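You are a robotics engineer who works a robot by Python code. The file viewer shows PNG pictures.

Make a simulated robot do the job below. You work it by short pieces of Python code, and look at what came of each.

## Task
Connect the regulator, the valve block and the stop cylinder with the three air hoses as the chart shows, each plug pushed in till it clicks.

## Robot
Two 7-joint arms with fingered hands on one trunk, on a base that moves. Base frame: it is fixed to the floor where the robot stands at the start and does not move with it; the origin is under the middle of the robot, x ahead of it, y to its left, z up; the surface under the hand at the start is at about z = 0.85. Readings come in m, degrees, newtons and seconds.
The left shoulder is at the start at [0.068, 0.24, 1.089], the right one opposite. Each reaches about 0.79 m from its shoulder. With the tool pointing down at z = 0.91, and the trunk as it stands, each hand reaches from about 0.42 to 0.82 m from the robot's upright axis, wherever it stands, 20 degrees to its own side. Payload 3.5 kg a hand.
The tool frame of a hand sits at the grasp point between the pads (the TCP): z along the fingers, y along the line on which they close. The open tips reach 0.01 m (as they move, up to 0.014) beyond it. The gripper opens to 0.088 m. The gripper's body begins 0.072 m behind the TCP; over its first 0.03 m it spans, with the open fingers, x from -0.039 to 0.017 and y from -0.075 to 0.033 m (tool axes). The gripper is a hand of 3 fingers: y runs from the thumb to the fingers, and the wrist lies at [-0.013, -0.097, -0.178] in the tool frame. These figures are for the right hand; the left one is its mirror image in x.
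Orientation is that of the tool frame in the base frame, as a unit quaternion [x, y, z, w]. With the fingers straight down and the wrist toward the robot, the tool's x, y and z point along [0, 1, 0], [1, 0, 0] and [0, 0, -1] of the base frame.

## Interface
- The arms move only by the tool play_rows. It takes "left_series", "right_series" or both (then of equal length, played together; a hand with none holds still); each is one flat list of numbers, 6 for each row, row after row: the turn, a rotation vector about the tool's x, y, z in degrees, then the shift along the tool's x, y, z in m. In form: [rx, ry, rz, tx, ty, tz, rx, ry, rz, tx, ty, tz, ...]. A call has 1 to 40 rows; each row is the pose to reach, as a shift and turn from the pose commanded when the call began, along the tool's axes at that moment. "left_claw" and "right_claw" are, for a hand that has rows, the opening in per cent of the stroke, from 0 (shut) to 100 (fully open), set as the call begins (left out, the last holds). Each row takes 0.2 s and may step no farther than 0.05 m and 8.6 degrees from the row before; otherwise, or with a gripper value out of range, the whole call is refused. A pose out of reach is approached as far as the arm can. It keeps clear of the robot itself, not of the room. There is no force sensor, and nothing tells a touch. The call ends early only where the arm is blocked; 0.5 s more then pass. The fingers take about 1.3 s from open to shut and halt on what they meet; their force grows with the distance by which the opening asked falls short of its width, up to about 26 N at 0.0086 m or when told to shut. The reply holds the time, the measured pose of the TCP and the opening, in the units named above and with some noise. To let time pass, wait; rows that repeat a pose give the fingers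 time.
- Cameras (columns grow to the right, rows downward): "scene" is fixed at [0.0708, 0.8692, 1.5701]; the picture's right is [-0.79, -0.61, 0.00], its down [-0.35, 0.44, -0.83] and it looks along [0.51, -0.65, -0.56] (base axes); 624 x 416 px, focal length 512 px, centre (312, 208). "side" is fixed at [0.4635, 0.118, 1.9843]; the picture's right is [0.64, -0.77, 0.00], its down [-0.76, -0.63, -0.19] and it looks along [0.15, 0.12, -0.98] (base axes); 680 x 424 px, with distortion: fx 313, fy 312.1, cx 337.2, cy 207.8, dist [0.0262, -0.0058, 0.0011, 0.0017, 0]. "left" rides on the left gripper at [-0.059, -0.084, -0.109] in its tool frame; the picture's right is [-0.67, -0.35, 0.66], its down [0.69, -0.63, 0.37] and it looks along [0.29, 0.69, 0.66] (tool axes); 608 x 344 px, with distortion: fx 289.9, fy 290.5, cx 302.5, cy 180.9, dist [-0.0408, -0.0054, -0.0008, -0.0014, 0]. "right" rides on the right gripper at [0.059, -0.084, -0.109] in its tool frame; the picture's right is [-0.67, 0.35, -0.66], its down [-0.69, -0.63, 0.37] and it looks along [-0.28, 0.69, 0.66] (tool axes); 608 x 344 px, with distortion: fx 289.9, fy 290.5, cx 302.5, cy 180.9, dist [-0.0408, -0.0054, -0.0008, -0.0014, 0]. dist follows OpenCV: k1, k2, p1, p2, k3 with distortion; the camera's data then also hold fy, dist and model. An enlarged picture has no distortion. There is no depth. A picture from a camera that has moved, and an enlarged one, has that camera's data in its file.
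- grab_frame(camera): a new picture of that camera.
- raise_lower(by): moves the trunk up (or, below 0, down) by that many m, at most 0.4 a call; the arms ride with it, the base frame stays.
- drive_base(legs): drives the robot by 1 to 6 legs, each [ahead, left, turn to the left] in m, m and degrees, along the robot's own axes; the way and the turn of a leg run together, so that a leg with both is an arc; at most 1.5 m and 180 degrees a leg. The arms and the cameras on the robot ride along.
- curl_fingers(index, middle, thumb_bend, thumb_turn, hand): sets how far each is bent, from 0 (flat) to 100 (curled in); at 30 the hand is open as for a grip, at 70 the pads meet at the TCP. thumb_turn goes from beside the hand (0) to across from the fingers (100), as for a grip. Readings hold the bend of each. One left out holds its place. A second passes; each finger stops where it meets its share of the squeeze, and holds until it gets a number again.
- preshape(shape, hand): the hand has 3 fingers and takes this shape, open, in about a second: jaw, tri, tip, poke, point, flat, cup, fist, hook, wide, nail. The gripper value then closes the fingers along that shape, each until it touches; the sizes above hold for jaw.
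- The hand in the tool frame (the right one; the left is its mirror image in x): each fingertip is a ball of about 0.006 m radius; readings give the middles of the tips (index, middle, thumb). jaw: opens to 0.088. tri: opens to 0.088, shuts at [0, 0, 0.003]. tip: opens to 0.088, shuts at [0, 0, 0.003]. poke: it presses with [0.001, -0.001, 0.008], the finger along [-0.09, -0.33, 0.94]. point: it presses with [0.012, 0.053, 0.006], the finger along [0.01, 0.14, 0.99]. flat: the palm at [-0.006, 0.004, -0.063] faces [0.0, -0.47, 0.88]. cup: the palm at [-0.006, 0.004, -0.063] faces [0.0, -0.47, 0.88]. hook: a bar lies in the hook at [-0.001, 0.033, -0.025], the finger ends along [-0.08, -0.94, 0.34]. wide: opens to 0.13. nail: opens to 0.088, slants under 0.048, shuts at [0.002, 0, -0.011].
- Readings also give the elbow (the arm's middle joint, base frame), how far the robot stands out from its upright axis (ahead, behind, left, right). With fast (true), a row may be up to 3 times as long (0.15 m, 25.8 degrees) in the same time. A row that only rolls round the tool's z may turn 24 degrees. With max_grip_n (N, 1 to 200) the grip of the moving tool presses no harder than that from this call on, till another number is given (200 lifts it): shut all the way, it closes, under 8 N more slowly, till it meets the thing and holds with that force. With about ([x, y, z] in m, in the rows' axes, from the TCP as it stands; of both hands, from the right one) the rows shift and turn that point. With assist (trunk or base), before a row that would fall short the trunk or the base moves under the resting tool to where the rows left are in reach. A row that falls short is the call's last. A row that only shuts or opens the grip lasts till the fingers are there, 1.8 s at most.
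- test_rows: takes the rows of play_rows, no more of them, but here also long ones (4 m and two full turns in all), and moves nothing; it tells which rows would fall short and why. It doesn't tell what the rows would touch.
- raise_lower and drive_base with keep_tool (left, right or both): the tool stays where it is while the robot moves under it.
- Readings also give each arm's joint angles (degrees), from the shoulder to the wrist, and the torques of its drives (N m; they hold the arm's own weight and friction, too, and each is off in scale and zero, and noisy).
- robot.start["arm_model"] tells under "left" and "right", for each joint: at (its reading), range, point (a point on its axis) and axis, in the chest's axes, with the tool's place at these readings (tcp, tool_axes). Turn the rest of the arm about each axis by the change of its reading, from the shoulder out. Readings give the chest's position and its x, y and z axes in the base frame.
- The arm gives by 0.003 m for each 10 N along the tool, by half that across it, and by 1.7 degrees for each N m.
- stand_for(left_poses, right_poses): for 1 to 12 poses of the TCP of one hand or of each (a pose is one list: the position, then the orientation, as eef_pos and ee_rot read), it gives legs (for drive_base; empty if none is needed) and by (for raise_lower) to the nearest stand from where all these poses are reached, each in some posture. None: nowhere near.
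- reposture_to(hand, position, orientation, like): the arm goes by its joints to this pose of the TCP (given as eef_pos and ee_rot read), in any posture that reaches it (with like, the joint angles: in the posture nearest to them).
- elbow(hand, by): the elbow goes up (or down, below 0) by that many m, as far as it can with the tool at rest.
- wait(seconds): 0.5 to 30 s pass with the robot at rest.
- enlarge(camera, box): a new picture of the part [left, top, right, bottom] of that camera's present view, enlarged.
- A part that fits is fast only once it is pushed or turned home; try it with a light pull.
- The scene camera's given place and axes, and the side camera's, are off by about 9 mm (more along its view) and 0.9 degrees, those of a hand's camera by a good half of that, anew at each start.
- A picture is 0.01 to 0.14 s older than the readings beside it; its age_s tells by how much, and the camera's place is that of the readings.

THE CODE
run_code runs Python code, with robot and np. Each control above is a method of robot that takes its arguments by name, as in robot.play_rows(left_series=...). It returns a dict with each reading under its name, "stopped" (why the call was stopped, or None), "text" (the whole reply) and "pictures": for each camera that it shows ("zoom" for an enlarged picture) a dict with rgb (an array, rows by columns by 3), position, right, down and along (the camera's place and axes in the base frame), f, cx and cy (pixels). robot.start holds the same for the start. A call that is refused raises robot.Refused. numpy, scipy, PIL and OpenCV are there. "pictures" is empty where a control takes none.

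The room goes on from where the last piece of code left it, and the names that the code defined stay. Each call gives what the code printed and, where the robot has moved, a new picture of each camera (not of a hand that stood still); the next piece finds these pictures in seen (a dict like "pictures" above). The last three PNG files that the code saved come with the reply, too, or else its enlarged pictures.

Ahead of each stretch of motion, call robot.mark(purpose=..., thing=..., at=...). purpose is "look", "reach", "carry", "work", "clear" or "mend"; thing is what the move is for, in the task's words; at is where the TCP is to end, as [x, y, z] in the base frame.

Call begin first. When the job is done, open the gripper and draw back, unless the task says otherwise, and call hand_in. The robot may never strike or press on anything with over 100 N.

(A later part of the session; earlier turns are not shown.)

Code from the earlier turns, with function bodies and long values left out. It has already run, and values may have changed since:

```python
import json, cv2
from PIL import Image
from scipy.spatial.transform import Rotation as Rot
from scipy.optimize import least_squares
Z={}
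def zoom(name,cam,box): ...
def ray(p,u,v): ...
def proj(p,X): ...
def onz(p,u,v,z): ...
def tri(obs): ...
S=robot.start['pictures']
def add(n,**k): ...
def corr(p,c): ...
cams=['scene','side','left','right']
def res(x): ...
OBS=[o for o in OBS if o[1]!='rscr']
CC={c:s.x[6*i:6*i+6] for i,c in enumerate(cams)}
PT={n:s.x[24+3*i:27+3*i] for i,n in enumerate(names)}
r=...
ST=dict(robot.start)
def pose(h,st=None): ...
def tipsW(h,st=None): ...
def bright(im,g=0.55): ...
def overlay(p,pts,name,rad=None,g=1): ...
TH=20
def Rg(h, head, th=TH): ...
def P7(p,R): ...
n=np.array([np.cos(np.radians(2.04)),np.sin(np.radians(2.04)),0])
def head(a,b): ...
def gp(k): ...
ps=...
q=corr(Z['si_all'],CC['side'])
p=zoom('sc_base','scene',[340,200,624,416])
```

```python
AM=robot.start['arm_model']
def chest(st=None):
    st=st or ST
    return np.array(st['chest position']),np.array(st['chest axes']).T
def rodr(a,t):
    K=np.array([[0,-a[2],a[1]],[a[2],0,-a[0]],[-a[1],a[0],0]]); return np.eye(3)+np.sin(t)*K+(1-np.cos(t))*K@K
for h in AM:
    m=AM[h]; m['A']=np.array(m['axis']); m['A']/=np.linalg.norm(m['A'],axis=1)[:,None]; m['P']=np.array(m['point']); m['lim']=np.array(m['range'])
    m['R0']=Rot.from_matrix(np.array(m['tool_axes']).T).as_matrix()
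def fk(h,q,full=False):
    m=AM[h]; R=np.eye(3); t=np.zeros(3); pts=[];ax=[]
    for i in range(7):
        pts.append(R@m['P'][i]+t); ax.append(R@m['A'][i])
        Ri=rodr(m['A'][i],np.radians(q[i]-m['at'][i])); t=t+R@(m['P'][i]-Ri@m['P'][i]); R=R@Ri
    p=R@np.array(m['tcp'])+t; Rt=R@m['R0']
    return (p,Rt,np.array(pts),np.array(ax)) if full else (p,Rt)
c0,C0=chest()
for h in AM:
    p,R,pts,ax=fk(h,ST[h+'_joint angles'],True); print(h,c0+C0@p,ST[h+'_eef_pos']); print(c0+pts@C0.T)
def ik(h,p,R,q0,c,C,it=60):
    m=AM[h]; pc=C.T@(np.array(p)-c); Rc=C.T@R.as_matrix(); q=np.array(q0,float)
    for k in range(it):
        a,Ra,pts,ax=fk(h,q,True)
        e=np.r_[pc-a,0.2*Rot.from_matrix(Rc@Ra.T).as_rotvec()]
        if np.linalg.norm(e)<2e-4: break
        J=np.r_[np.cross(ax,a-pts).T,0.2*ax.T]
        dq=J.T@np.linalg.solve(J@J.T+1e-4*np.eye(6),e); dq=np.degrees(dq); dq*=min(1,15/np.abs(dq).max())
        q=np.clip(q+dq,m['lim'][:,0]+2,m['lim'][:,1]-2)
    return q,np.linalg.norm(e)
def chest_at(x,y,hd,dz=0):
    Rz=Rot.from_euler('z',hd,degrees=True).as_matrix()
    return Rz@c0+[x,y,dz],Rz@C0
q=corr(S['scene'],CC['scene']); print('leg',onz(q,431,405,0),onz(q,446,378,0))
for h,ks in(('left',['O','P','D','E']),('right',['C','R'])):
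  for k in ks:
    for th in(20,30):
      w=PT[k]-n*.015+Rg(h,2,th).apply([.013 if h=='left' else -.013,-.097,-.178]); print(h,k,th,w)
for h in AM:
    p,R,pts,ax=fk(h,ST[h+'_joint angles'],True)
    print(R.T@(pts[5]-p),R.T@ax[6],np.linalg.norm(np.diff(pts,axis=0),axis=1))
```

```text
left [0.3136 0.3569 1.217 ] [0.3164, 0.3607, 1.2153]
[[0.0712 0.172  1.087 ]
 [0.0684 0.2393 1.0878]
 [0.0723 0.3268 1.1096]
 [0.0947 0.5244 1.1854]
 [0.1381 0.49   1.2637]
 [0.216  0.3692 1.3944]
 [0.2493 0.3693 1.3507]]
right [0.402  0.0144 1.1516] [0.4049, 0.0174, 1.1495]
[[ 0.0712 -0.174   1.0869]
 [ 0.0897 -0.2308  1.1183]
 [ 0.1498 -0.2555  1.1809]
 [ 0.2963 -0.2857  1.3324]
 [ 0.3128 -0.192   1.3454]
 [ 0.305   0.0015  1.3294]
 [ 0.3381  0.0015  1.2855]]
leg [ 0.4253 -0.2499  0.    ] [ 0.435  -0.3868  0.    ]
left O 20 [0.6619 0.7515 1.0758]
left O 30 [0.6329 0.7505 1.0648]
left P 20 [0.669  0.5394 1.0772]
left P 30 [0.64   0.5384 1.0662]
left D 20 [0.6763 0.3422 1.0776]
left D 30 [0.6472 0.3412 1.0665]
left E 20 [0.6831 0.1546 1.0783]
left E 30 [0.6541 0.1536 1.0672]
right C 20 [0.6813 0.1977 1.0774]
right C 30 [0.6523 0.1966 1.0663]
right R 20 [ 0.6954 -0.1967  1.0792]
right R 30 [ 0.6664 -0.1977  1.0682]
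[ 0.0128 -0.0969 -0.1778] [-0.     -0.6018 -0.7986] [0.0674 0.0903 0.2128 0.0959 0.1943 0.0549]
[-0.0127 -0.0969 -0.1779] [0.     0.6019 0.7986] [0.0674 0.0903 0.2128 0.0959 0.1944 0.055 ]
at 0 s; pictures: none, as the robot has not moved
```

```python
q=corr(Z['si_base'],CC['side'])
for nm,(u,v) in dict(knee=(295,186),kneeL=(255,197),kneeR=(420,365),chest=(235,257),basefr=(335,95),base2=(420,165),baseL=(290,130),tcorner=(618,280)).items():
    print(nm,[onz(q,u,v,z)[:2] for z in(0.1,.3,.5,.7,.857,1.0)])
p=zoom('sc_knee','scene',[520,220,624,416]); Image.fromarray(bright(p['rgb'],.6)).save('c.png')
rng=np.random.default_rng(0)
def seeds(h,k=10):
    m=AM[h]; return [np.array(ST[h+'_joint angles'])]+[rng.uniform(m['lim'][:,0]*.8,m['lim'][:,1]*.8) for _ in range(k)]
def margin(h,q): m=AM[h]; return min((q-m['lim'][:,0]).min(),(m['lim'][:,1]-q).min())
def best(h,p,R,c,C,k=8):
    out=[]
    for s0 in seeds(h,k):
        q,e=ik(h,p,R,s0,c,C)
        if e<1e-3: out.append((margin(h,q),q))
    return max(out,key=lambda a:a[0]) if out else (-1,None)
T={}
for k in('y1','y2','b1','b2'): T[k]=('left',gp(k),Rg('left',head(k+'t',k+'b')))
for k in('r1','r2'): T[k]=('right',gp(k),Rg('right',head(k+'t',k+'b')))
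for k in 'OPDE': T[k]=('left',PT[k]-n*.012,Rg('left',2))
for k in 'CR': T[k]=('right',PT[k]-n*.012,Rg('right',2))
for b in[(.1,.25,0),(.13,.2,0),(.1,.05,0),(.1,.15,0)]:
    c,C=chest_at(*b); print(b)
    for k,(h,p,R) in T.items():
        m,qq=best(h,p,R,c,C); print('  ',k,round(m),None if qq is None else qq.round())
```

```text
knee [array([0.0007, 0.121 ]), array([0.0499, 0.1208]), array([0.099 , 0.1206]), array([0.1482, 0.1203]), array([0.1868, 0.1201]), array([0.2219, 0.12  ])]
kneeL [array([-0.0744,  0.1748]), array([-0.0173,  0.1689]), array([0.0399, 0.1629]), array([0.0971, 0.157 ]), array([0.142 , 0.1523]), array([0.1828, 0.148 ])]
kneeR [array([-0.1035, -0.3307]), array([-0.0433, -0.2828]), array([ 0.017, -0.235]), array([ 0.0773, -0.1871]), array([ 0.1246, -0.1495]), array([ 0.1677, -0.1153])]
chest [array([-0.197,  0.125]), array([-0.1268,  0.1243]), array([-0.0566,  0.1237]), array([0.0136, 0.123 ]), array([0.0688, 0.1225]), array([0.119, 0.122])]
basefr [array([0.2088, 0.1811]), array([0.2358, 0.1745]), array([0.2628, 0.1678]), array([0.2898, 0.1612]), array([0.311, 0.156]), array([0.3303, 0.1513])]
base2 [array([ 0.2152, -0.0671]), array([ 0.2415, -0.0473]), array([ 0.2678, -0.0275]), array([ 0.2941, -0.0077]), array([0.3148, 0.0079]), array([0.3336, 0.022 ])]
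baseL [array([0.0847, 0.2098]), array([0.1249, 0.2001]), array([0.1651, 0.1904]), array([0.2054, 0.1807]), array([0.2369, 0.1731]), array([0.2657, 0.1662])]
tcorner [array([ 0.3072, -0.5571]), array([ 0.3237, -0.4851]), array([ 0.3402, -0.4131]), array([ 0.3568, -0.3411]), array([ 0.3698, -0.2846]), array([ 0.3816, -0.2332])]
(0.1, 0.25, 0)
   y1 10 [ 115.   56. -113.  134. -154.  111.  -97.]
   y2 2 [ 23. -13. -18. 137.  51. 162. 105.]
   b1 3 [ 114.  -20.  -84.   58. -161.  121. -133.]
   b2 -1 None
   r1 43 [ 41.  57. -16. 101.  69. -87.  26.]
   r2 34 [ 88.  89. -92. 110.  65. -46.  47.]
   O 55 [ 71.  73. -54.  57. -79.  86.  54.]
   P 63 [ 73.  60. -51.  81. -97.  70.  96.]
   D 47 [ 74.  24. -33.  73.  91. -86. -24.]
   E 9 [109.  -7. -90.  11. 143. -57. -49.]
   C 50 [ 86.  27. -55.  66. 103. -69. -29.]
   R 53 [ 89.  68. -84.  55. -58.  77.  52.]
(0.13, 0.2, 0)
   y1 3 [  23.  -16.   -2.  141.    3. -141.   39.]
   y2 -1 None
   b1 12 [ 128.  -11.  -95.   81. -136.  109. -110.]
   b2 11 [ 131.  -12.  -94.   86. -133.  110. -104.]
   r1 33 [  37.   38.   -4.  111.   63. -109.   29.]
   r2 26 [  31.   32.    4.  118.   64. -116.   26.]
   O 55 [ 82.  81. -82.  57. -56.  82.  42.]
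   P 56 [ 80.  74. -68.  88. -77.  58.  91.]
   D 39 [ 113.   50. -108.   87.  -60.   30.  118.]
   E 42 [108.  19. -91.  59. 119. -43. -25.]
   C 47 [105.  28. -88.  70. 117. -44. -29.]
   R 50 [  59.   56.  -21.   74. -114.   97.   69.]
(0.1, 0.05, 0)
   y1 11 [-33. 136.  18. 129.  68. -68. 118.]
   y2 7 [-50. 122.  39. 137.  70. -86. 118.]
   b1 -1 None
   b2 3 [ 108.   14.  -90.  121.  116. -139.  169.]
   r1 24 [  47.    1.   -1.  102.   33. -117.   21.]
   r2 31 [  64.   51.  -49.  113.   66. -101.   67.]
   O -1 None
   P 55 [ 77.  73. -65.  57. -72.  81.  54.]
   D 19 [  65.    7.   30.   78.   86. -145.  -31.]
   E 40 [ 112.   40. -107.   72.  -52.   34.  109.]
   C -1 None
   R 70 [ 82.  53. -60.  74. -91.  68.  92.]
(0.1, 0.15, 0)
   y1 8 [  27.   -0.    6.  136.   32. -154.   57.]
   y2 2 [-52. 145.  49. 138.  84. -95. 141.]
   b1 19 [ 138.   -4. -107.   92. -119.   89.  -97.]
   b2 10 [ 107.   -2.  -84.   97.  116. -143.  162.]
   r1 38 [ 66.  64. -54. 106.  67. -80.  53.]
   r2 30 [ 47.  58. -30. 114.  66. -94.  48.]
   O -1 None
   P 70 [ 68.  66. -45.  74. -92.  78.  77.]
   D 62 [ 83.  50. -62.  80. -98.  62. 110.]
   E 47 [105.  24. -88.  58. -81.  46. 122.]
   C 35 [101.  12. -74.  44. 116. -56. -36.]
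   R 43 [ 66.  51. -29.  68. 121. -93. -52.]
at 0 s; pictures: c.png
```

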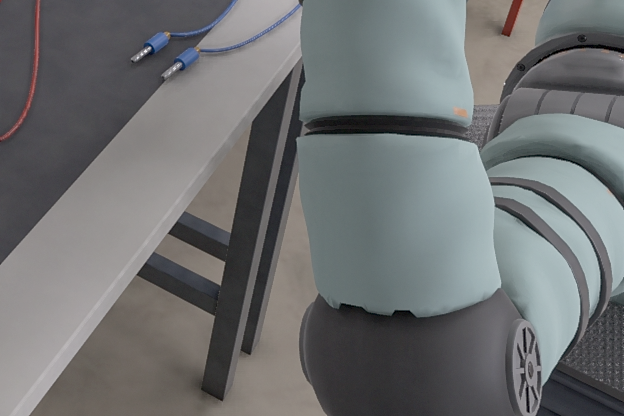

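```python
def rel(p0,R0,p,R):
    return list(map(float,np.degrees((R0.inv()*R).as_rotvec())))+list(map(float,R0.inv().apply(np.array(p)-p0)))
up=np.array([0,0,1.])
def tobase(b,p,R):
    Rz=Rot.from_euler('z',-b[2],degrees=True); return Rz.apply(np.array(p)-[b[0],b[1],0]),Rz*R
def seq(h,pairs,th=TH):
    W=[]
    for k,port in pairs:
        R=Rg(h,head(k+'t',k+'b'),th); p=gp(k); Ri=Rg(h,2,th); P=PT[port]
        W+=[(p+.07*up,R),(p,R),(p+.06*up,R),(P-n*.07,Ri),(P-n*.012,Ri),(P-n*.05+.05*up,Ri)]
    return W
def test(h,W,b=(0,0,0),st=None):
    p0,R0=pose(h,st); rows=[]
    for p,R in W: rows+=rel(p0,R0,*tobase(b,p,R))
    return robot.test_rows(**{h+'_series':rows})
r=test('left',seq('left',[('y1','O'),('y2','P')]),(.1,.25,0)); print(r.keys()); print(r['text'])
for b in[(.07,.3,0),(.07,.37,0),(.1,.33,0)]:
    print(b,test('left',seq('left',[('y1','O'),('y2','P')]),b)['text'])
```

```text
dict_keys(['stopped', 'text', 'left hand would fall short', 'left fingertips at the last pose, as now bent (base frame)', 'pictures'])
left hand would fall short: row 1, 2, 3, 4, 5, 6, 7, 8, 9, 10, 11, 12 (row 1: joint 1, 2 at its end (1 is at the shoulder); short by 0.03 m and 3.0 degrees; another posture of the arm reaches the last pose; with assist the robot looks for a place from which the rows are in reach)
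left fingertips at the last pose, as now bent (base frame): [[0.583, 0.142, 0.954], [0.597, 0.142, 0.957], [0.584, 0.241, 0.956]]
(0.07, 0.3, 0) left hand would fall short: row 1, 2, 3, 4, 5, 6, 7, 8, 9, 10, 11, 12 (row 1: joint 2 at its end (1 is at the shoulder); short by 0.082 m and 7.0 degrees; another posture of the arm reaches the last pose; with assist the robot looks for a place from which the rows are in reach)
left fingertips at the last pose, as now bent (base frame): [[0.613, 0.092, 0.954], [0.627, 0.092, 0.957], [0.614, 0.191, 0.956]]
(0.07, 0.37, 0) left hand would fall short: row 1, 2, 3, 4, 5, 6, 7, 8, 9, 10, 11, 12 (row 1: joint 2 at its end (1 is at the shoulder); short by 0.143 m and 10.0 degrees; another posture of the arm reaches the last pose; with assist the robot looks for a place from which the rows are in reach)
left fingertips at the last pose, as now bent (base frame): [[0.613, 0.022, 0.953], [0.627, 0.022, 0.957], [0.614, 0.121, 0.956]]
(0.1, 0.33, 0) left hand would fall short: row 1, 2, 3, 4, 5, 6, 7, 8, 9, 10, 11, 12 (row 1: joint 2 at its end (1 is at the shoulder); short by 0.103 m and 8.0 degrees; another posture of the arm reaches the last pose; with assist the robot looks for a place from which the rows are in reach)
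left fingertips at the last pose, as now bent (base frame): [[0.583, 0.062, 0.953], [0.597, 0.062, 0.957], [0.584, 0.161, 0.956]]
at 0 s; pictures: scene, side
```

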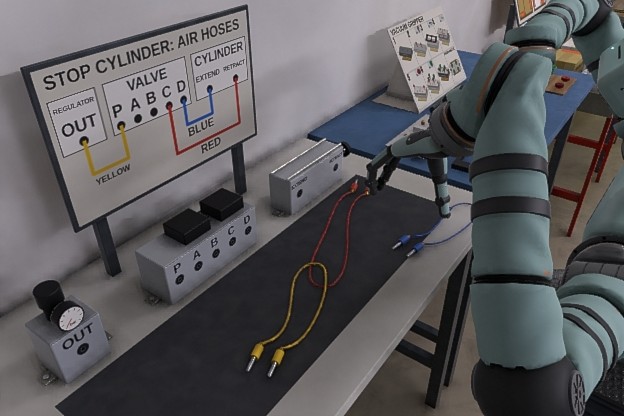

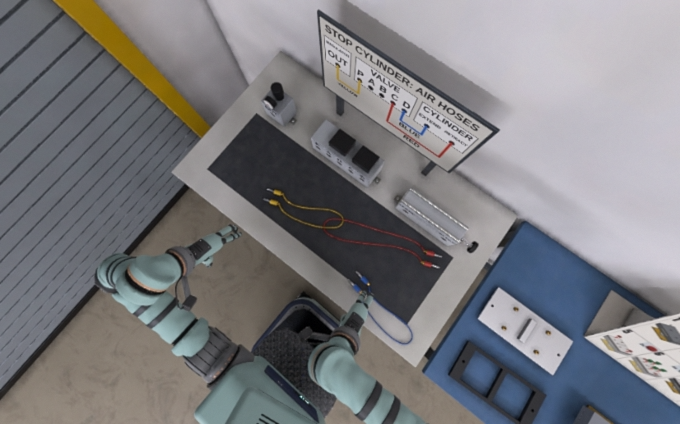

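```python
from scipy.spatial.transform import Slerp
def dense(W,ds=.03,da=10):
    out=[W[0]]
    for (p0,R0),(p1,R1) in zip(W,W[1:]):
        rv=(R0.inv()*R1).as_rotvec(); k=int(max(1,np.ceil(np.linalg.norm(p1-p0)/ds),np.ceil(np.degrees(np.linalg.norm(rv))/da)))
        out+=[(p0+(p1-p0)*i/k,R0*Rot.from_rotvec(rv*i/k)) for i in range(1,k+1)]
    return out
def nullstep(h,q,mx=4):
    m=AM[h]; a,Ra,pts,ax=fk(h,q,True); J=np.r_[np.cross(ax,a-pts).T,0.2*ax.T]
    N=np.linalg.svd(J)[2][-1]
    lo=q-m['lim'][:,0]; hi=m['lim'][:,1]-q
    g=np.exp(-lo/12)-np.exp(-hi/12); d=N@g/(np.exp(-lo/12).sum()+np.exp(-hi/12).sum())
    return q+N*np.clip(d*12,-mx,mx)
def track(h,D,q,c,C,pre=0):
    Q=[];bad=0
    for i in range(pre): q,e=ik(h,*D[0],nullstep(h,q,8),c,C,10)
    for p,R in D:
        q,e=ik(h,p,R,nullstep(h,q),c,C,15); Q.append(q); bad=max(bad,e)
        if bad>.004: break
    return np.array(Q),bad
def plan(h,W,b,dz=0,k=14):
    c,C=chest_at(*b,dz); D=dense(W); out=[]; seen_=[]
    for s0 in seeds(h,k):
        q,e=ik(h,*D[0],s0,c,C)
        if e>1e-3: continue
        for i in range(12): q,e=ik(h,*D[0],nullstep(h,q,8),c,C,10)
        if any(np.abs(q-a).max()<25 for a in seen_): continue
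        seen_.append(q)
        Q,bad=track(h,D,q,c,C)
        if bad<.002: out.append((round(min(margin(h,a) for a in Q)),Q))
    return sorted(out,key=lambda a:-a[0])
import time; t=time.time()
WY=seq('left',[('y1','O'),('y2','P')])
for b in[(.06,.36,0),(.08,.3,0),(.1,.25,0),(.1,.35,0),(.1,.45,0)]:
    print(b)
    for m,Q in plan('left',WY,b)[:3]: print('  ',m,Q[0].round(),Q.min(0).round(),Q.max(0).round())
print(time.time()-t)
```

```text
(0.06, 0.36, 0)
   9 [ 123.   40. -102.  115.  118. -116.  150.] [  78.   32. -107.   61.   71. -125.  -70.] [127.  83. -58. 129. 146. -39. 163.]
(0.08, 0.3, 0)
   4 [ 115.   53.  -95.  127.  118. -126.  155.] [  70.   44. -102.   60.   71. -132.  -76.] [120.  92. -54. 137. 151. -38. 168.]
(0.1, 0.25, 0)
(0.1, 0.35, 0)
   3 [ 135.   39. -112.  124.  118. -103.  152.] [  87.   30. -116.   75.   65. -117.  -76.] [135.  90. -73. 138. 153. -30. 169.]
(0.1, 0.45, 0)
2.722757339477539
at 0 s; pictures: none, as the robot has not moved
```

```python
import os; print(os.cpu_count())
t=time.time(); R_=[]
for x in(.04,.08,.12):
  for y in(.2,.3,.4):
    for hd in(-15,0,15):
      for dz in(0,.08):
        o=plan('left',WY,(x,y,hd),dz,k=12)
        if o: R_.append((o[0][0],x,y,hd,dz,o[0][1]))
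R_.sort(key=lambda a:-a[0])
for a in R_[:20]: print(a[:5],a[5][0].round(),a[5].min(0).round(),a[5].max(0).round())
print(time.time()-t)
```

```text
2
(14, 0.04, 0.4, 0, 0) [ 128.   32. -106.  105.  119. -108.  144.] [  80.   26. -110.   56.   72. -124.  -67.] [128.  75. -57. 121. 141. -40. 158.]
(13, 0.12, 0.4, 15, 0) [ 129.   17.  -95.  105.  122. -116.  150.] [  84.    8. -102.   62.   72. -118.  -60.] [136.  61. -56. 123. 133. -45. 159.]
(12, 0.04, 0.3, 0, 0) [ 112.   52.  -94.  119.  113. -124.  146.] [  67.   45.  -99.   38.   73. -134.  -77.] [115.  85. -45. 129. 148. -42. 160.]
(12, 0.08, 0.3, 15, 0) [ 116.   34.  -91.  112.  112. -122.  142.] [  74.   23.  -97.   14.   74. -130.  -81.] [120.  65. -42. 122. 139. -51. 154.]
(11, 0.08, 0.4, 15, 0.08) [ 111.   12.  -94.   95.  108. -121.  148.] [  79.    6. -100.   31.   60. -135.  -77.] [112.  51. -57. 113. 135. -33. 161.]
(10, 0.12, 0.3, 15, 0) [ 118.   36.  -92.  120.  116. -123.  150.] [  74.   27. -100.   52.   73. -128.  -70.] [125.  72. -47. 131. 141. -47. 162.]
(9, 0.08, 0.4, 0, 0) [ 128.   32. -103.  113.  123. -113.  153.] [  83.   23. -109.   73.   69. -119.  -66.] [134.  81. -66. 130. 143. -35. 163.]
(8, 0.04, 0.3, 0, 0.08) [ 113.   45. -110.  116.   99. -107.  146.] [  68.   40. -113.   29.   54. -139.  -90.] [113.  81. -58. 127. 155. -16. 164.]
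(8, 0.04, 0.4, 0, 0.08) [ 121.   26. -112.  102.  110. -101.  147.] [  78.   21. -115.   51.   55. -130.  -79.] [121.  71. -66. 119. 145. -16. 164.]
(6, 0.12, 0.4, 15, 0.08) [ 117.   12.  -99.  103.  112. -117.  155.] [  84.    3. -113.   57.   56. -128.  -73.] [120.  57. -70. 121. 138. -15. 166.]
(5, 0.12, 0.4, 0, 0) [ 135.   30. -107.  119.  125. -106.  157.] [  92.   18. -113.   87.   64. -110.  -69.] [141.  87. -80. 138. 146. -28. 167.]
(4, 0.08, 0.3, 0, 0) [ 116.   53.  -97.  127.  117. -124.  154.] [  72.   44. -103.   60.   71. -131.  -76.] [121.  92. -55. 137. 152. -37. 168.]
(4, 0.12, 0.3, 15, 0.08) [ 107.   31.  -96.  118.  104. -124.  155.] [  74.   24. -103.   47.   56. -138.  -83.] [108.  67. -60. 129. 146. -23. 168.]
(2, 0.04, 0.3, -15, 0.08) [ 30. -11.   3. 129.  67. 146. 121.] [ 15. -21. -11.  56.  65. 120.   6.] [ 56.  36.  57. 138. 162. 162. 143.]
(2, 0.04, 0.4, -15, 0) [ 125.   52. -109.  121.  122. -116.  157.] [  86.   42. -113.   76.   67. -124.  -79.] [129. 102. -73. 136. 158. -31. 170.]
28.208646297454834
at 0 s; pictures: none, as the robot has not moved
```

```python
WY=seq('left',[('y1','P'),('y2','O')]); WR=seq('right',[('r1','C'),('r2','R')]); WB=seq('left',[('b1','E'),('b2','D')])
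def short(r,h):
    s=r.get(h+' hand would fall short'); return 'ok' if not s else str(s)[:130]
for b in[(.03,.1,0),(.03,.2,0),(.05,.15,15),(.05,.25,15),(.08,.25,30),(.08,.15,15)]:
    print(b,short(test('left',WY,b),'left'))
for b in[(.08,.2,0),(.08,.25,0),(.1,.2,0),(.06,.15,15),(.06,.2,10),(.1,.1,15)]:
    print('R',b,short(test('right',WR,b),'right'))
```

```text
(0.03, 0.1, 0) row 4, 5, 6, 7, 10, 11, 12 (row 4: joint 1, 5 at its end (1 is at the shoulder); short by 0.033 m and 24.0 degrees; no clear postu
(0.03, 0.2, 0) row 1, 2, 3, 4, 5, 6, 7, 8, 9, 10, 11, 12 (row 1: joint 1, 2 at its end (1 is at the shoulder); short by 0.009 m and 1.0 degrees; 
(0.05, 0.15, 15) row 1, 2, 3, 4, 5, 6, 7, 8, 9, 10, 11, 12 (row 1: joint 1, 2 at its end (1 is at the shoulder); short by 0.073 m and 4.0 degrees; 
(0.05, 0.25, 15) row 1, 2, 3, 4, 5, 6, 7, 8, 9, 10, 11, 12 (row 1: joint 2 at its end (1 is at the shoulder); short by 0.151 m and 7.0 degrees; the
(0.08, 0.25, 30) row 1, 2, 3, 4, 5, 6, 7, 8, 9, 10, 11, 12 (row 1: joint 2 at its end (1 is at the shoulder); short by 0.23 m and 10.0 degrees; the
(0.08, 0.15, 15) row 1, 2, 3, 4, 5, 6, 7, 8, 9, 10, 11, 12 (row 1: joint 2 at its end (1 is at the shoulder); short by 0.055 m and 3.0 degrees; the
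R (0.08, 0.2, 0) row 4, 5, 6, 7, 10, 11, 12 (row 4: joint 7 at its end (1 is at the shoulder); short by 0.152 m and 27.0 degrees; another posture o
R (0.08, 0.25, 0) row 4, 5, 6, 7, 10, 11, 12 (row 4: joint 7 at its end (1 is at the shoulder); short by 0.186 m and 33.0 degrees; another posture o
R (0.1, 0.2, 0) row 7, 10, 11, 12 (row 7: joint 3, 5 at its end (1 is at the shoulder); short by 0.233 m and 39.0 degrees; another posture of the 
R (0.06, 0.15, 15) row 4, 5, 6, 7, 10, 11, 12 (row 4: joint 7 at its end (1 is at the shoulder); short by 0.092 m and 16.0 degrees; another posture o
R (0.06, 0.2, 10) row 4, 5, 6, 7, 10, 11, 12 (row 4: joint 7 at its end (1 is at the shoulder); short by 0.132 m and 23.0 degrees; another posture o
R (0.1, 0.1, 15) row 4, 5, 6, 7, 10, 11, 12 (row 4: joint 7 at its end (1 is at the shoulder); short by 0.044 m and 8.0 degrees; another posture of
at 0 s; pictures: scene, side
```

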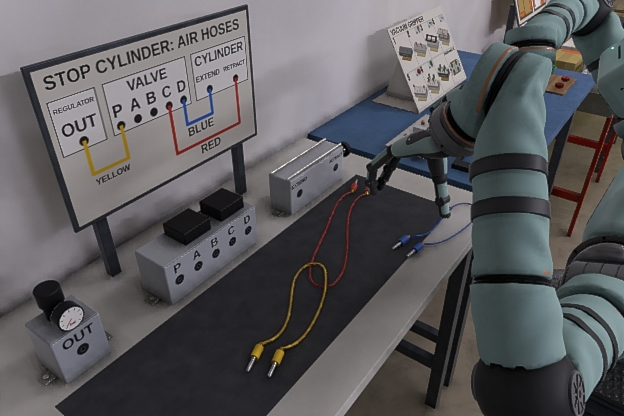

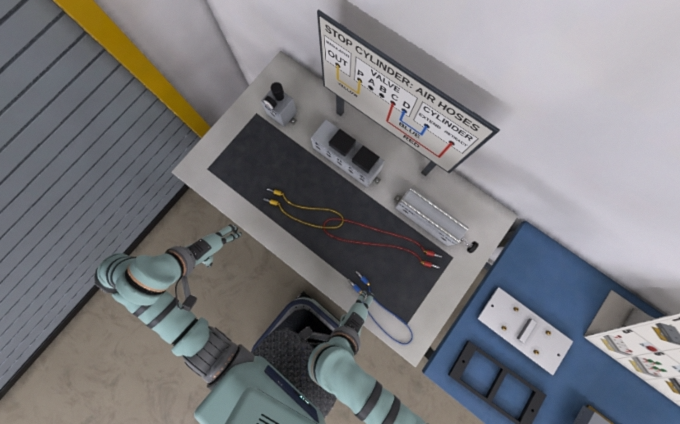

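```python
def scan(h,W,xs,ys,hds,dzs=(0,),k=24,top=10):
    R_=[]
    for x in xs:
      for y in ys:
        for hd in hds:
          for dz in dzs:
            for m,Q in plan(h,W,(x,y,hd),dz,k=k)[:2]: R_.append((m,x,y,hd,dz,Q))
    R_.sort(key=lambda a:-a[0])
    for a in R_[:top]: print(a[:5],a[5][0].round(),a[5].min(0).round(),a[5].max(0).round())
    return R_
t=time.time()
print('Y'); RY=scan('left',WY,(.02,.04,.06),(.25,.32,.4),(0,10))
print('R'); RR=scan('right',WR,(.04,.07,.1),(.1,.17,.25),(0,))
print('B'); RB=scan('left',WB,(.02,.05,.08),(-.15,-.07,0,.08,.17),(0,))
print(time.time()-t)
```

```text
Y
(20, 0.06, 0.4, 10, 0) [ 122.   22.  -95.   98.  119. -119.  144.] [  84.   14. -103.   41.   73. -119.  -66.] [130.  61. -51. 117. 135. -47. 152.]
(19, 0.06, 0.32, 10, 0) [ 119.   36.  -96.  110.  113. -116.  141.] [  81.   27. -101.   29.   73. -123.  -76.] [123.  70. -46. 123. 141. -46. 153.]
(18, 0.02, 0.4, 0, 0) [ 122.   33. -101.  101.  118. -115.  143.] [  80.   26. -105.   44.   73. -123.  -68.] [125.  73. -51. 118. 139. -44. 154.]
(17, 0.02, 0.32, 0, 0) [ 116.   48.  -97.  112.  112. -119.  141.] [  76.   39. -101.   25.   73. -128.  -78.] [117.  81. -46. 124. 146. -44. 155.]
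(16, 0.04, 0.4, 10, 0) [ 125.   20.  -99.   93.  117. -111.  137.] [  84.    7. -103.   18.   74. -118.  -71.] [127.  58. -47. 112. 134. -51. 148.]
(15, 0.04, 0.4, 0, 0) [ 122.   33. -100.  105.  120. -117.  147.] [  81.   25. -105.   56.   71. -122.  -67.] [128.  76. -56. 123. 141. -40. 157.]
(12, 0.06, 0.4, 0, 0) [ 125.   33. -101.  109.  121. -116.  151.] [  82.   24. -107.   65.   70. -119.  -67.] [131.  79. -62. 127. 143. -37. 160.]
(10, 0.06, 0.32, 0, 0) [ 118.   49.  -98.  121.  116. -121.  150.] [  78.   40. -105.   55.   71. -124.  -75.] [124.  88. -57. 133. 150. -38. 162.]
(7, 0.06, 0.25, 0, 0) [ 106.   63.  -89.  128.  112. -128.  146.] [  71.   54.  -96.   35.   72. -134.  -80.] [111.  95. -45. 137. 154. -41. 160.]
(3, 0.06, 0.25, 0, 0) [  46.  -20.    3.  125.    5. -153.   49.] [  34.  -20.  -87.   35.    5. -153.  -76.] [104.  92.  17. 136. 145. -48. 165.]
R
(32, 0.07, 0.25, 0, 0) [  52.   28.   13.   94.   62. -120.   13.] [  44.   17.  -46.   37.   57. -120.  -69.] [ 86.  79.  13. 105. 132. -67.  31.]
(31, 0.07, 0.25, 0, 0) [ 53.  57. -16.  95.  77. -95.  26.] [  47.   19.  -49.   37.   68. -111.  -70.] [ 87.  80. -16. 105. 133. -64.  32.]
(31, 0.1, 0.25, 0, 0) [  54.   13.   28.  103.   54. -133.    5.] [  41.   13.  -42.   54.   51. -133.  -61.] [ 81.  80.  28. 112. 132. -69.  34.]
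(30, 0.1, 0.25, 0, 0) [  47.   51.   -4.  102.   76. -107.   27.] [  39.   21.  -46.   55.   66. -108.  -63.] [ 84.  84.  -4. 112. 134. -64.  35.]
(28, 0.07, 0.17, 0, 0) [ 88.  71. -72. 100.  80. -70.  47.] [ 70.   6. -72.  30.  67. -93. -64.] [ 99.  78. -35. 108. 134. -55.  52.]
(28, 0.07, 0.17, 0, 0) [ 64.  58. -35.  99.  76. -93.  41.] [ 58.   5. -61.  30.  66. -96. -62.] [ 97.  76. -32. 108. 131. -59.  50.]
(28, 0.1, 0.17, 0, 0) [  57.   57.  -26.  106.   77. -102.   45.] [  50.   11.  -60.   50.   65. -102.  -59.] [ 93.  80. -26. 116. 132. -56.  54.]
(27, 0.1, 0.17, 0, 0) [107.  77. -98. 108.  78. -60.  55.] [ 71.  15. -98.  50.  65. -84. -63.] [107.  84. -43. 116. 137. -48.  60.]
(9, 0.1, 0.1, 0, 0) [  61.   43.  -26.  106.   73. -115.   53.] [  54.   -9.  -69.   11.   62. -115.  -53.] [105.  73. -26. 116. 127. -56.  68.]
(9, 0.1, 0.1, 0, 0) [  57.   -5.   16.  106.   35. -132.   12.] [  46.  -10.  -58.   11.   35. -132.  -50.] [104.  70.  16. 116. 124. -64.  65.]
B
(22, 0.05, 0.08, 0, 0) [ 120.   19.  -89.  104.  111. -119.  138.] [  82.   12.  -98.   45.   73. -119.  -55.] [127.  64. -53. 122. 128. -49. 147.]
(19, 0.08, 0.17, 0, 0) [ 123.    2.  -85.   86.  115. -123.  138.] [  87.   -4.  -97.   42.   73. -123.  -40.] [133.  55. -60. 115. 121. -51. 143.]
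(18, 0.02, 0, 0, 0) [ 116.   34.  -90.  115.  104. -115.  132.] [  78.   26.  -96.   35.   74. -123.  -68.] [117.  70. -43. 126. 133. -51. 145.]
(16, 0.08, 0.08, 0, 0) [ 131.   17.  -96.  108.  114. -106.  139.] [  85.   10. -102.   61.   71. -114.  -52.] [132.  69. -61. 128. 129. -44. 152.]
(12, 0.05, 0, 0, 0) [ 126.   33.  -99.  120.  106. -105.  136.] [  79.   26. -104.   55.   72. -119.  -64.] [126.  75. -50. 132. 136. -46. 152.]
(6, 0.08, 0, 0, 0) [ 116.   32.  -87.  124.  113. -126.  148.] [  78.   23. -100.   68.   72. -126.  -62.] [126.  79. -55. 138. 137. -43. 159.]
(4, 0.05, -0.07, 0, 0) [ 104.   46.  -80.  131.  108. -132.  140.] [  68.   41.  -92.   45.   75. -132.  -68.] [111.  82. -36. 140. 137. -51. 153.]
32.02418923377991
at 0 s; pictures: none, as the robot has not moved
```

```python
q=corr(S['side'],CC['side'])
for u,v in[(0,400),(90,295),(170,200),(185,180)]: print('door',onz(q,u,v,0))
MOUNT={}
for h in('left','right'):
    p,R=pose(h,robot.start); c=S[h]
    MOUNT[h]=(R.inv().apply(c['position']-p),R.inv().as_matrix()@np.c_[c['right'],c['down'],c['along']]); print(MOUNT[h])
def handcam(h,p,R):
    c=dict(S[h]); c['position']=p+R.apply(MOUNT[h][0]); M=R.as_matrix()@MOUNT[h][1]
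    c['right'],c['down'],c['along']=M.T; return c
bA=(.035,.36,0)
for rp,hd,th in[((.42,-.2,1.05),-20,20),((.45,-.2,1.02),0,20),((.45,-.2,1.02),0,35),((.45,-.22,1.02),15,30),((.48,-.2,1.0),10,20)]:
    p=np.array(rp)+[bA[0],bA[1],0]; R=Rg('right',hd,th); c=handcam('right',p,R)
    print(rp,hd,th,c['position'],{k:proj(c,PT[k]).round() for k in('P','O','y1t','y2b','C')})
    print('   ',ik('right',np.array(rp),R,[70,55,-40,100,100,-85,0],c0,C0))
```

```text
door [-1.3475  1.134   0.    ]
door [-0.637   1.1749 -0.    ]
door [0.087 1.224 0.   ]
door [0.2437 1.2439 0.    ]
(array([-0.0595, -0.0856, -0.1084]), array([[-0.6682,  0.6867,  0.2862],
       [-0.3476, -0.6283,  0.696 ],
       [ 0.6578,  0.3656,  0.6586]]))
(array([ 0.0589, -0.0842, -0.1101]), array([[-0.6673, -0.6875, -0.2867],
       [ 0.3487, -0.6284,  0.6953],
       [-0.6581,  0.364 ,  0.6591]]))
(0.42, -0.2, 1.05) -20 20 [0.3388 0.1127 1.1333] {'P': array([338., 151.]), 'O': array([348.,  75.]), 'y1t': array([256.,  41.]), 'y2b': array([236.,  65.]), 'C': array([328., 224.])}
    (array([ 63.5546,  87.6844, -20.5157, 133.9066, 120.853 , -80.4447,  14.046 ]), np.float64(8.916519023932383e-07))
(0.45, -0.2, 1.02) 0 20 [0.392  0.0758 1.1033] {'P': array([357., 211.]), 'O': array([375., 145.]), 'y1t': array([297.,  88.]), 'y2b': array([275., 100.]), 'C': array([336., 283.])}
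    (array([ 58.0853,  79.1738, -20.779 , 122.7502, 129.3862, -82.6679, -15.7911]), np.float64(4.039914196795574e-06))
(0.45, -0.2, 1.02) 0 35 [0.3736 0.0758 1.0764] {'P': array([320., 198.]), 'O': array([346., 136.]), 'y1t': array([286.,  64.]), 'y2b': array([264.,  72.]), 'C': array([291., 265.])}
    (array([ 46.71  ,  82.4937, -11.9589, 132.4237, 113.4644, -69.5821, -21.1515]), np.float64(0.00019110697323576332))
(0.45, -0.22, 1.02) 15 30 [0.4043 0.0312 1.0859] {'P': array([331., 250.]), 'O': array([357., 196.]), 'y1t': array([304., 123.]), 'y2b': array([284., 126.]), 'C': array([299., 314.])}
    (array([ 46.7807,  80.8365, -11.098 , 121.0533, 136.7677, -80.5935, -42.7655]), np.float64(7.807415817037777e-05))
(0.48, -0.2, 1.0) 10 20 [0.438  0.0609 1.0833] {'P': array([365., 234.]), 'O': array([387., 173.]), 'y1t': array([313., 102.]), 'y2b': array([291., 106.]), 'C': array([339., 306.])}
    (array([ 59.7863,  72.5928, -24.505 , 112.8101, 134.067 , -88.3058, -29.6414]), np.float64(2.879273440933575e-06))
at 0 s; pictures: none, as the robot has not moved
```

```python
free=np.array([(15,15),(470,15),(470,85),(380,90),(290,140),(280,240),(210,300),(200,330),(15,330)],np.float32)
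def freem(uv,h='right'):
    u,v=uv
    if h=='left': u=605-u
    return cv2.pointPolygonTest(free,(float(u),float(v)),True)
out=[]
for x in(.42,.48):
 for y in(-.2,-.27):
  for z in(1.02,1.08,1.15):
   for hd in(-66,-55,-45,-30,-15,0):
    for th in(20,35,50):
        p=np.array([x+bA[0],y+bA[1],z]); R=Rg('right',hd,th); c=handcam('right',p,R)
        m=min(freem(proj(c,PT[k]-n*d)) for k in 'PO' for d in(0,.04))
        if m>10:
            qq,e=ik('right',np.array([x,y,z]),R,[60,60,-25,110,90,-85,20],c0,C0)
            if e<1e-3: out.append((round(m),x,y,z,hd,th,round(margin('right',qq)),qq.round()))
out.sort(key=lambda a:-min(a[0],30)-min(a[6],25))
for o in out[:14]: print(o)
```

```text
(49, 0.48, -0.27, 1.15, 0, 50, 25, array([ 47.,  81.,  10., 119., 127., -84., -32.]))
(31, 0.48, -0.2, 1.15, -15, 35, 24, array([ 78.,  75., -18., 120., 122., -99.,   9.]))
(48, 0.48, -0.2, 1.15, 0, 50, 19, array([ 64.,  75.,  -5., 125., 117., -86., -17.]))
(34, 0.42, -0.27, 1.15, 0, 50, 16, array([ 32.,  83.,  29., 128., 132., -86., -27.]))
(29, 0.48, -0.2, 1.08, 0, 50, 12, array([ 49.,  74.,  -3., 132., 106., -77., -22.]))
(17, 0.48, -0.27, 1.15, 0, 35, 24, array([ 62.,  82.,  -4., 109., 140., -97., -23.]))
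(14, 0.48, -0.27, 1.15, -15, 35, 28, array([ 64.,  84.,  -6., 116., 128., -95.,  -6.]))
(29, 0.42, -0.2, 1.15, 0, 50, 9, array([ 56.,  83.,   6., 135., 122., -82., -12.]))
(13, 0.48, -0.2, 1.15, 0, 35, 29, array([ 74.,  74., -14., 115., 132., -97., -10.]))
(18, 0.42, -0.27, 1.15, -15, 35, 19, array([ 47.,  93.,  13., 125., 135., -91.,  -4.]))
(22, 0.42, -0.2, 1.15, -15, 35, 14, array([ 75.,  83., -11., 130., 128., -97.,  15.]))
(17, 0.48, -0.27, 1.08, 0, 50, 18, array([ 32.,  78.,  14., 126., 118., -75., -38.]))
(14, 0.42, -0.2, 1.15, -30, 20, 19, array([  85.,   81.,  -22.,  125.,  134., -105.,   37.]))
(11, 0.48, -0.27, 1.08, -15, 35, 21, array([ 46.,  84.,  -0., 123., 118., -83., -11.]))
at 0 s; pictures: none, as the robot has not moved
```

```python
LOG=[]
def upd(r):
    global ST
    if 'left_eef_pos' in r or 'right_eef_pos' in r:
        ST={**ST,**{k:v for k,v in r.items() if k not in('pictures',)}}; LOG.append(dict(ST))
    if r.get('stopped'): print('STOPPED',r['stopped'])
    return r
p=np.array([.48,-.22,1.15]); R=Rg('right',-10,40)
qq,e=ik('right',p,R,[70,75,-18,120,122,-95,0],c0,C0); print(qq,e)
robot.mark(purpose='reach',thing='red hose (right hand makes room and gets ready)',at=list(map(float,p)))
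r=upd(robot.reposture_to(hand='right',position=list(map(float,p)),orientation=list(map(float,R.as_quat())),like=list(map(float,qq))))
print(r['text'])
```

```text
[ 69.8578  78.3667 -10.4911 121.0652 121.8734 -93.1472  -3.6611] 4.897223931826022e-05
time: 5.1
left_eef_pos: [0.316, 0.3585, 1.2149]
left_ee_rot: [0.707, 0.707, 0.0, 0.0]
left_opening: 0.0877
left_shape: jaw
left_bend: [30.0, 30.0, 30.0, 97.0]
left_fingertips: [[-0.0054, 0.0491, 0.0023], [0.0086, 0.0494, 0.0025], [-0.0002, -0.0494, 0.001]]
left_joint angles: [-8.4, 104.2, 82.2, 114.9, 161.1, -136.7, 92.0]
left_joint torques: [2.55, 8.21, 3.06, -2.43, -0.18, 0.01, -0.01]
left_elbow: [0.0916, 0.5277, 1.1857]
right_eef_pos: [0.4805, -0.2192, 1.1503]
right_ee_rot: [0.084, 0.936, -0.03, 0.34]
right_opening: 0.0879
right_shape: jaw
right_bend: [30.0, 30.0, 30.0, 97.0]
right_fingertips: [[0.0057, 0.0492, 0.0019], [-0.0086, 0.0506, 0.003], [-0.0002, -0.0497, 0.0008]]
right_joint angles: [72.6, 85.1, -16.6, 121.6, 122.5, -84.7, -7.4]
right_joint torques: [7.28, 5.77, 6.73, -1.67, -0.08, 0.28, 0.1]
right_elbow: [0.2277, -0.5018, 1.1414]
trunk travel left (down, up): [-0.175, 0.28]
robot x, y, heading: [0.0001, 0.0011, 0.1]
stands out: [0.508, 0.23, 0.594, 0.574]
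chest position: [0.0347, 0.0003, 1.0945]
chest axes: [[0.9783, -0.0001, -0.2073], [0.0, 1.0, -0.0002], [0.2073, 0.0002, 0.9783]]
at 5 s; pictures: scene, right, side
```

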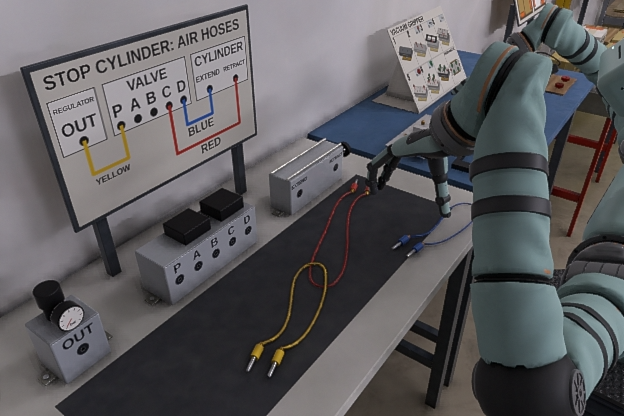

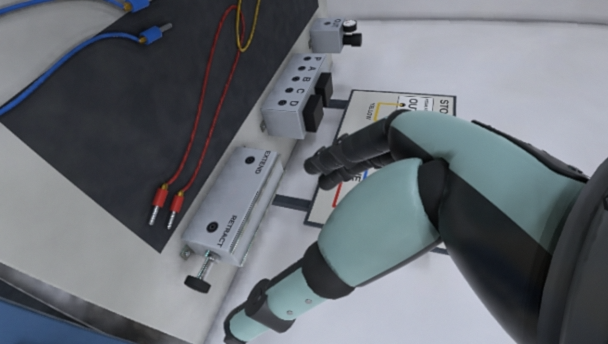

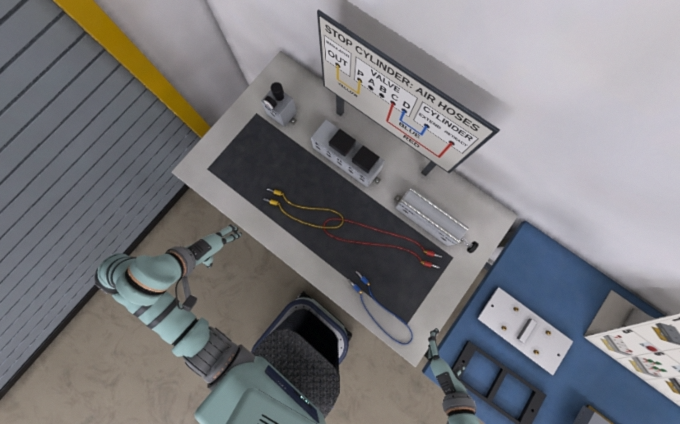

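```python
SIZE=dict(scene=(624,416),side=(680,424),left=(608,344),right=(608,344))
CAL={c:np.zeros(6) for c in cams}; CAL['scene']=CC['scene'].copy(); CAL['side']=CC['side'].copy()
SH={}  # per-shot pose corrections
def camM(p): return np.c_[p['right'],p['down'],p['along']]
def cp(p,cal=None,sh=None):
    # corrected camera: fixed cameras in base axes, hand cameras in their own axes
    c=(cal or CAL)[p['cam']]
    if p['cam'] in('scene','side'): return corr(p,c)
    M=camM(p); q=corr(p,np.r_[M@c[:3],M@c[3:]])
    s=(SH if sh is None else sh).get(p.get('shot'))
    return q if s is None else corr(q,s)
for k,p in Z.items(): p['shot']=(p['cam'],0.0)
def full(cam):
    p=robot.grab_frame(camera=cam)['pictures'][cam]; p['cam']=cam; p['shot']=(cam,ST['time']); return p
def zat(name,cam,X,k=6,F=None):
    F=F or full(cam); u,v=proj(cp(F),X); W,H=SIZE[cam]; w,h=W/k/2,H/k/2
    if not(0<u<W and 0<v<H): return None
    u=np.clip(u,w,W-w); v=np.clip(v,h,H-h)
    p=zoom(name,cam,[int(round(a)) for a in(u-w,v-h,u+w,v+h)]); p['shot']=(cam,ST['time']); p['st']=dict(ST); return p
tv=np.cross(up,n)
def findport(p,X,rad=.011):
    q=cp(p); ring=np.array([proj(q,X+rad*(np.cos(a)*tv+np.sin(a)*up)) for a in np.linspace(0,6.283,24,endpoint=False)])
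    A=cv2.contourArea(ring.astype(np.float32)); u0=proj(q,X); Rr=np.linalg.norm(ring-u0,axis=1).max()
    g=cv2.GaussianBlur(p['rgb'].astype(np.float32).mean(2),(0,0),.8); H,W=g.shape
    yy,xx=np.mgrid[:H,:W]; m=np.hypot(xx-u0[0],yy-u0[1])<Rr*1.6
    if m.sum()<50: return None
    lo,hi=np.percentile(g[m],[8,70]); b=(g<(lo+hi)/2).astype(np.uint8)
    best=None
    for c in cv2.findContours(b,cv2.RETR_LIST,cv2.CHAIN_APPROX_NONE)[0]:
        a=cv2.contourArea(c)
        if len(c)<15 or not .55*A<a<1.6*A: continue
        e=cv2.fitEllipse(c); fit=a/(np.pi*e[1][0]*e[1][1]/4); d=np.hypot(*(np.array(e[0])-u0))
        hull=cv2.contourArea(cv2.convexHull(c))
        if abs(fit-1)<.04 and a/hull>.93 and d<2.2*Rr and (best is None or d<best[0]): best=(d,np.array(e[0])+.5,np.sqrt(a/A)*rad)
    return best
def ports(cam,keys,k=6):
    F=full(cam)
    for a in keys:
        nm=f"{cam}_{a}_{ST['time']}"; p=zat(nm,cam,PT[a],k,F)
        if p is None: continue
        f=findport(p,PT[a])
        if f is None: print(a,'none',end='; '); continue
        OBS2.append((nm,a,f[1][0],f[1][1],.7)); print(a,round(f[0],1),round(f[2],4),end='; ')
    print()
# manual picks are in pixel-index coordinates of a displayed picture; keep them with a wider sigma
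OBS2=[o+(1.5,) for o in OBS if not(o[0]=='l_valve' and o[1]=='vscr')]
ports('right','OPABCDER'); ports('scene','OPABCDER'); ports('left','PABCDE')
zat('r1_red','right',(gp('r1')+gp('r2'))/2,5); zat('r1_blue','right',gp('b1'),4)
zat('r1_R','right',PT['R'],6)
```

```text
O 30.1 0.0105; P 32.1 0.0105; A 32.8 0.0105; B 33.0 0.0105; C 33.6 0.0106; D 33.5 0.0106; E 37.7 0.0108; R 46.1 0.0108; 
O 1.4 0.0108; P 0.4 0.0107; A 0.4 0.0107; B 0.2 0.0106; C 0.7 0.0107; D 0.7 0.0106; E 0.5 0.0106; R 0.5 0.0106; 
P 6.7 0.0108; A 7.5 0.0108; B 7.6 0.0108; C 9.0 0.0109; D 10.2 0.0108; E 12.9 0.0108;
at 5 s; pictures: 081_zoom.png, 083_zoom.png, 085_zoom.png
```

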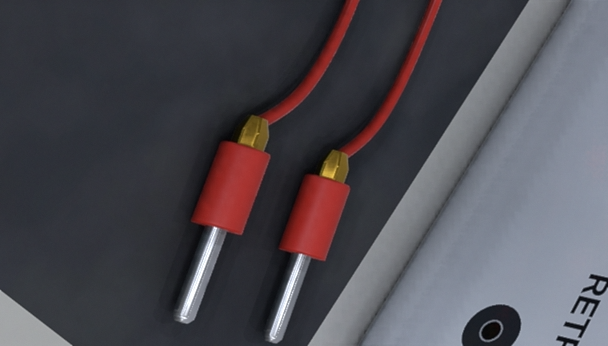

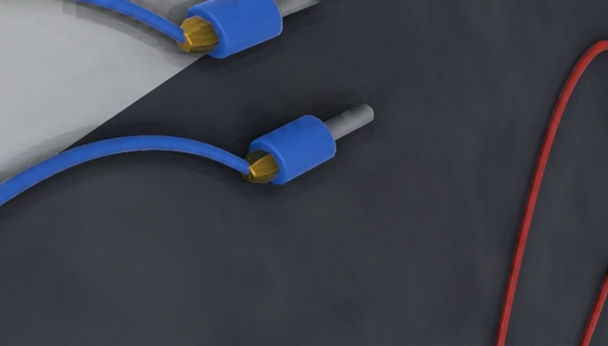

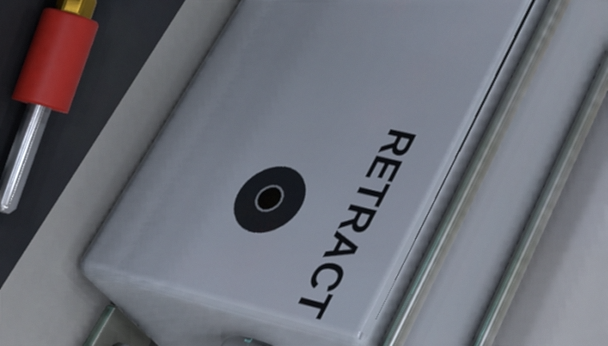

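```python
from scipy.sparse import lil_matrix
SIGP,SIGR=.0005,.08
def BA(verbose=True):
    global CAL,SH
    names=sorted({o[1] for o in OBS2}); shots=sorted({Z[o[0]]['shot'] for o in OBS2 if Z[o[0]]['cam'] in('left','right')})
    ni={a:24+3*i for i,a in enumerate(names)}; o0=24+3*len(names); si={a:o0+6*i for i,a in enumerate(shots)}
    pics=sorted({o[0] for o in OBS2})
    def unpack(x): return {c:x[6*i:6*i+6] for i,c in enumerate(cams)},{a:x[ni[a]:ni[a]+3] for a in names},{a:x[si[a]:si[a]+6] for a in shots}
    def f(x):
        C,P,Sh=unpack(x); Q={k:cp(Z[k],C,Sh) for k in pics}; r=[]
        for pn,a,u,v,sg in OBS2: r.append((proj(Q[pn],P[a])-[u,v])/sg)
        for c in cams:
            s=1 if c in('scene','side') else .55
            r+=[C[c][:3]/(.006*s),C[c][3:]/np.radians(.6*s)]
        for a in shots: r+=[Sh[a][:3]/SIGP,Sh[a][3:]/np.radians(SIGR)]
        r.append(np.array([(P[a][2]-P['C'][2])/.0003 for a in 'OPABDER']))
        return np.concatenate(r)
    x0=np.concatenate([CAL[c] for c in cams]+[PT[a] for a in names]+[SH.get(a,np.zeros(6)) for a in shots])
    N=len(f(x0)); sp=lil_matrix((N,len(x0)),dtype=int)
    for i,o in enumerate(OBS2):
        p=Z[o[0]]; j=6*cams.index(p['cam']); sp[2*i:2*i+2,j:j+6]=1; sp[2*i:2*i+2,ni[o[1]]:ni[o[1]]+3]=1
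        if p['shot'] in si: sp[2*i:2*i+2,si[p['shot']]:si[p['shot']]+6]=1
    k=2*len(OBS2)
    for j in list(range(24))+list(range(o0,len(x0))): sp[k,j]=1; k+=1
    for a in 'OPABDER': sp[k,ni[a]+2]=1; sp[k,ni['C']+2]=1; k+=1
    from scipy.optimize._numdiff import approx_derivative,group_columns
    sp=sp.tocsr(); gr=group_columns(sp)
    jac=lambda x: approx_derivative(f,x,method='2-point',abs_step=1e-7,sparsity=(sp,gr)).toarray()
    s=least_squares(f,x0,jac,x_scale=.01,loss='soft_l1',f_scale=2,max_nfev=25)
    CAL,P,SH=unpack(s.x); PT.update(P)
    cov=np.linalg.inv(s.jac.T@s.jac); sd=np.sqrt(np.diag(cov))
    if verbose:
        for i,c in enumerate(cams): print(c,CAL[c][:3]*1e3,np.degrees(CAL[c][3:]),'sd',sd[6*i:6*i+3]*1e3)
        for a in 'OPCDER': print(a,PT[a],'sd',sd[ni[a]:ni[a]+3]*1e3)
        for a in shots[-12:] if verbose>1 else []: print(a,SH[a][:3]*1e3,np.degrees(SH[a][3:]))
        rr=s.fun[:2*len(OBS2)].reshape(-1,2); print('rms',rr.std(),[(o[0],o[1],r.round(1)) for o,r in zip(OBS2,rr) if np.abs(r).max()>3])
BA(2)
for a in('y1t','y1b','y2t','y2b','vbr','matfr'): print(a,PT[a])
```

```text
scene [-1.8936  3.2406 10.0045] [ 0.0848 -0.4113  0.3924] sd [4.0104 4.5517 4.7383]
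side [-1.7797 -1.8243 -1.9549] [-0.1191  0.4383 -0.0406] sd [5.0969 4.0577 3.6369]
left [-0.7366 -0.7878  7.7315] [0.1835 0.0529 0.1136] sd [2.2161 2.5454 2.6923]
right [4.1092 2.7532 0.2471] [0.3487 0.4087 0.1107] sd [2.5062 1.8908 2.2315]
O [0.7353 0.6576 0.9042] sd [2.744  3.6258 3.3663]
P [0.7429 0.4443 0.9043] sd [2.2998 2.7554 3.3531]
C [0.7484 0.2953 0.9043] sd [2.0857 2.2037 3.3506]
D [0.7501 0.2457 0.9043] sd [2.0336 2.0434 3.3509]
E [0.757  0.057  0.9043] sd [1.9486 1.587  3.3556]
R [ 0.763  -0.1021  0.9042] sd [2.0371 1.3597 3.3614]
('left', 0.0) [ 0.1295 -0.0505  0.019 ] [ 0.0002 -0.0261 -0.0258]
('left', 5.1) [-0.0313  0.0826 -0.0775] [-0.0012  0.0231  0.0132]
('right', 0.0) [-0.0532 -0.0938 -0.0181] [-0.001   0.0058 -0.0155]
('right', 5.1) [-0.0188  0.0524  0.0364] [ 0.0157 -0.0039  0.0344]
rms 0.2740809036395811 []
y1t [0.5109 0.4976 0.8621]
y1b [0.5334 0.4373 0.8632]
y2t [0.4744 0.4838 0.8616]
y2b [0.4971 0.4236 0.8629]
vbr [0.7531 0.2178 0.8573]
matfr [ 0.7451 -0.177   0.8548]
at 5 s; pictures: none, as the robot has not moved
```

```python
robot.mark(purpose='reach',thing='yellow hose plug',at=list(map(float,gp('y1')+.09*up)))
r=upd(robot.drive_base(legs=[[.03,.36,0]])); print(r['text'])
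ports('right','OPABCD'); ports('left','OPABCD')
BA(2)
```

```text
time: 7.8
left_eef_pos: [0.3413, 0.713, 1.2156]
left_ee_rot: [0.705, 0.709, 0.0, 0.0]
left_opening: 0.0877
left_shape: jaw
left_bend: [30.0, 30.0, 30.0, 97.0]
left_fingertips: [[-0.0054, 0.0491, 0.0023], [0.0086, 0.0494, 0.0025], [-0.0002, -0.0494, 0.001]]
left_joint angles: [-8.4, 104.1, 82.2, 114.9, 161.1, -136.7, 92.0]
left_joint torques: [2.56, 8.6, 3.56, -2.16, -0.15, -0.01, 0.01]
left_elbow: [0.1229, 0.8772, 1.1874]
right_eef_pos: [0.5086, 0.135, 1.1505]
right_ee_rot: [0.081, 0.937, -0.029, 0.339]
right_opening: 0.0879
right_shape: jaw
right_bend: [30.0, 30.0, 30.0, 97.0]
right_fingertips: [[0.0057, 0.0492, 0.0019], [-0.0086, 0.0506, 0.003], [-0.0002, -0.0497, 0.0008]]
right_joint angles: [72.7, 85.0, -16.6, 121.6, 122.5, -84.7, -7.4]
right_joint torques: [6.87, 6.55, 7.1, -1.15, -0.15, 0.33, 0.09]
right_elbow: [0.2597, -0.1496, 1.1434]
trunk travel left (down, up): [-0.175, 0.28]
robot x, y, heading: [0.0252, 0.3495, 0.2]
stands out: [0.508, 0.23, 0.595, 0.573]
chest position: [0.062, 0.3534, 1.0948]
chest axes: [[0.9782, 0.0039, -0.2074], [-0.0043, 1.0, -0.0015], [0.2074, 0.0023, 0.9783]]
O 4.9 0.0107; P 5.8 0.0107; A 6.3 0.0108; B 6.6 0.0107; C 7.2 0.0108; D 7.3 0.0108; 
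O 8.4 0.0108; P 10.0 0.0108; A 10.7 0.0108; 
scene [-4.2958  6.7114 10.7365] [ 0.0727 -0.3698  0.4779] sd [3.577  2.6306 4.4032]
side [-2.0421 -1.45   -0.0228] [-0.0965  0.4339  0.0494] sd [5.098  3.9661 3.0708]
left [-1.4335  0.2388  7.1059] [0.0883 0.0791 0.0594] sd [2.0488 2.2346 2.5548]
right [2.7161 3.5307 0.257 ] [0.437  0.4077 0.0709] sd [2.1164 1.6117 2.1142]
O [0.7353 0.6611 0.9018] sd [1.9934 1.7842 2.537 ]
P [0.7433 0.4469 0.9019] sd [1.6888 1.4938 2.528 ]
C [0.7491 0.2973 0.9019] sd [1.55   1.339  2.5258]
D [0.7509 0.2475 0.902 ] sd [1.5222 1.3009 2.5299]
E [0.7582 0.058  0.9019] sd [1.462  1.2649 2.5258]
R [ 0.7644 -0.1018  0.9019] sd [1.5528 1.2529 2.533 ]
('left', 0.0) [ 0.0744  0.017  -0.0531] [ 0.0121 -0.0002 -0.0088]
('left', 5.1) [-0.0418  0.1607 -0.1985] [0.021 0.055 0.03 ]
('left', 7.8) [ 0.0533 -0.1189  0.1976] [-0.036  -0.0541 -0.0283]
('right', 0.0) [-0.0159 -0.0887 -0.0362] [-0.0035  0.0065 -0.01  ]
('right', 5.1) [-0.0561  0.0427  0.058 ] [ 0.0358 -0.0022  0.0432]
('right', 7.8) [ 0.0284 -0.0426 -0.0233] [-0.0163 -0.0003 -0.008 ]
rms 0.2656373585738506 []
at 8 s; pictures: scene, right, left, side, 095_zoom.png, 096_zoom.png, 097_zoom.png
```

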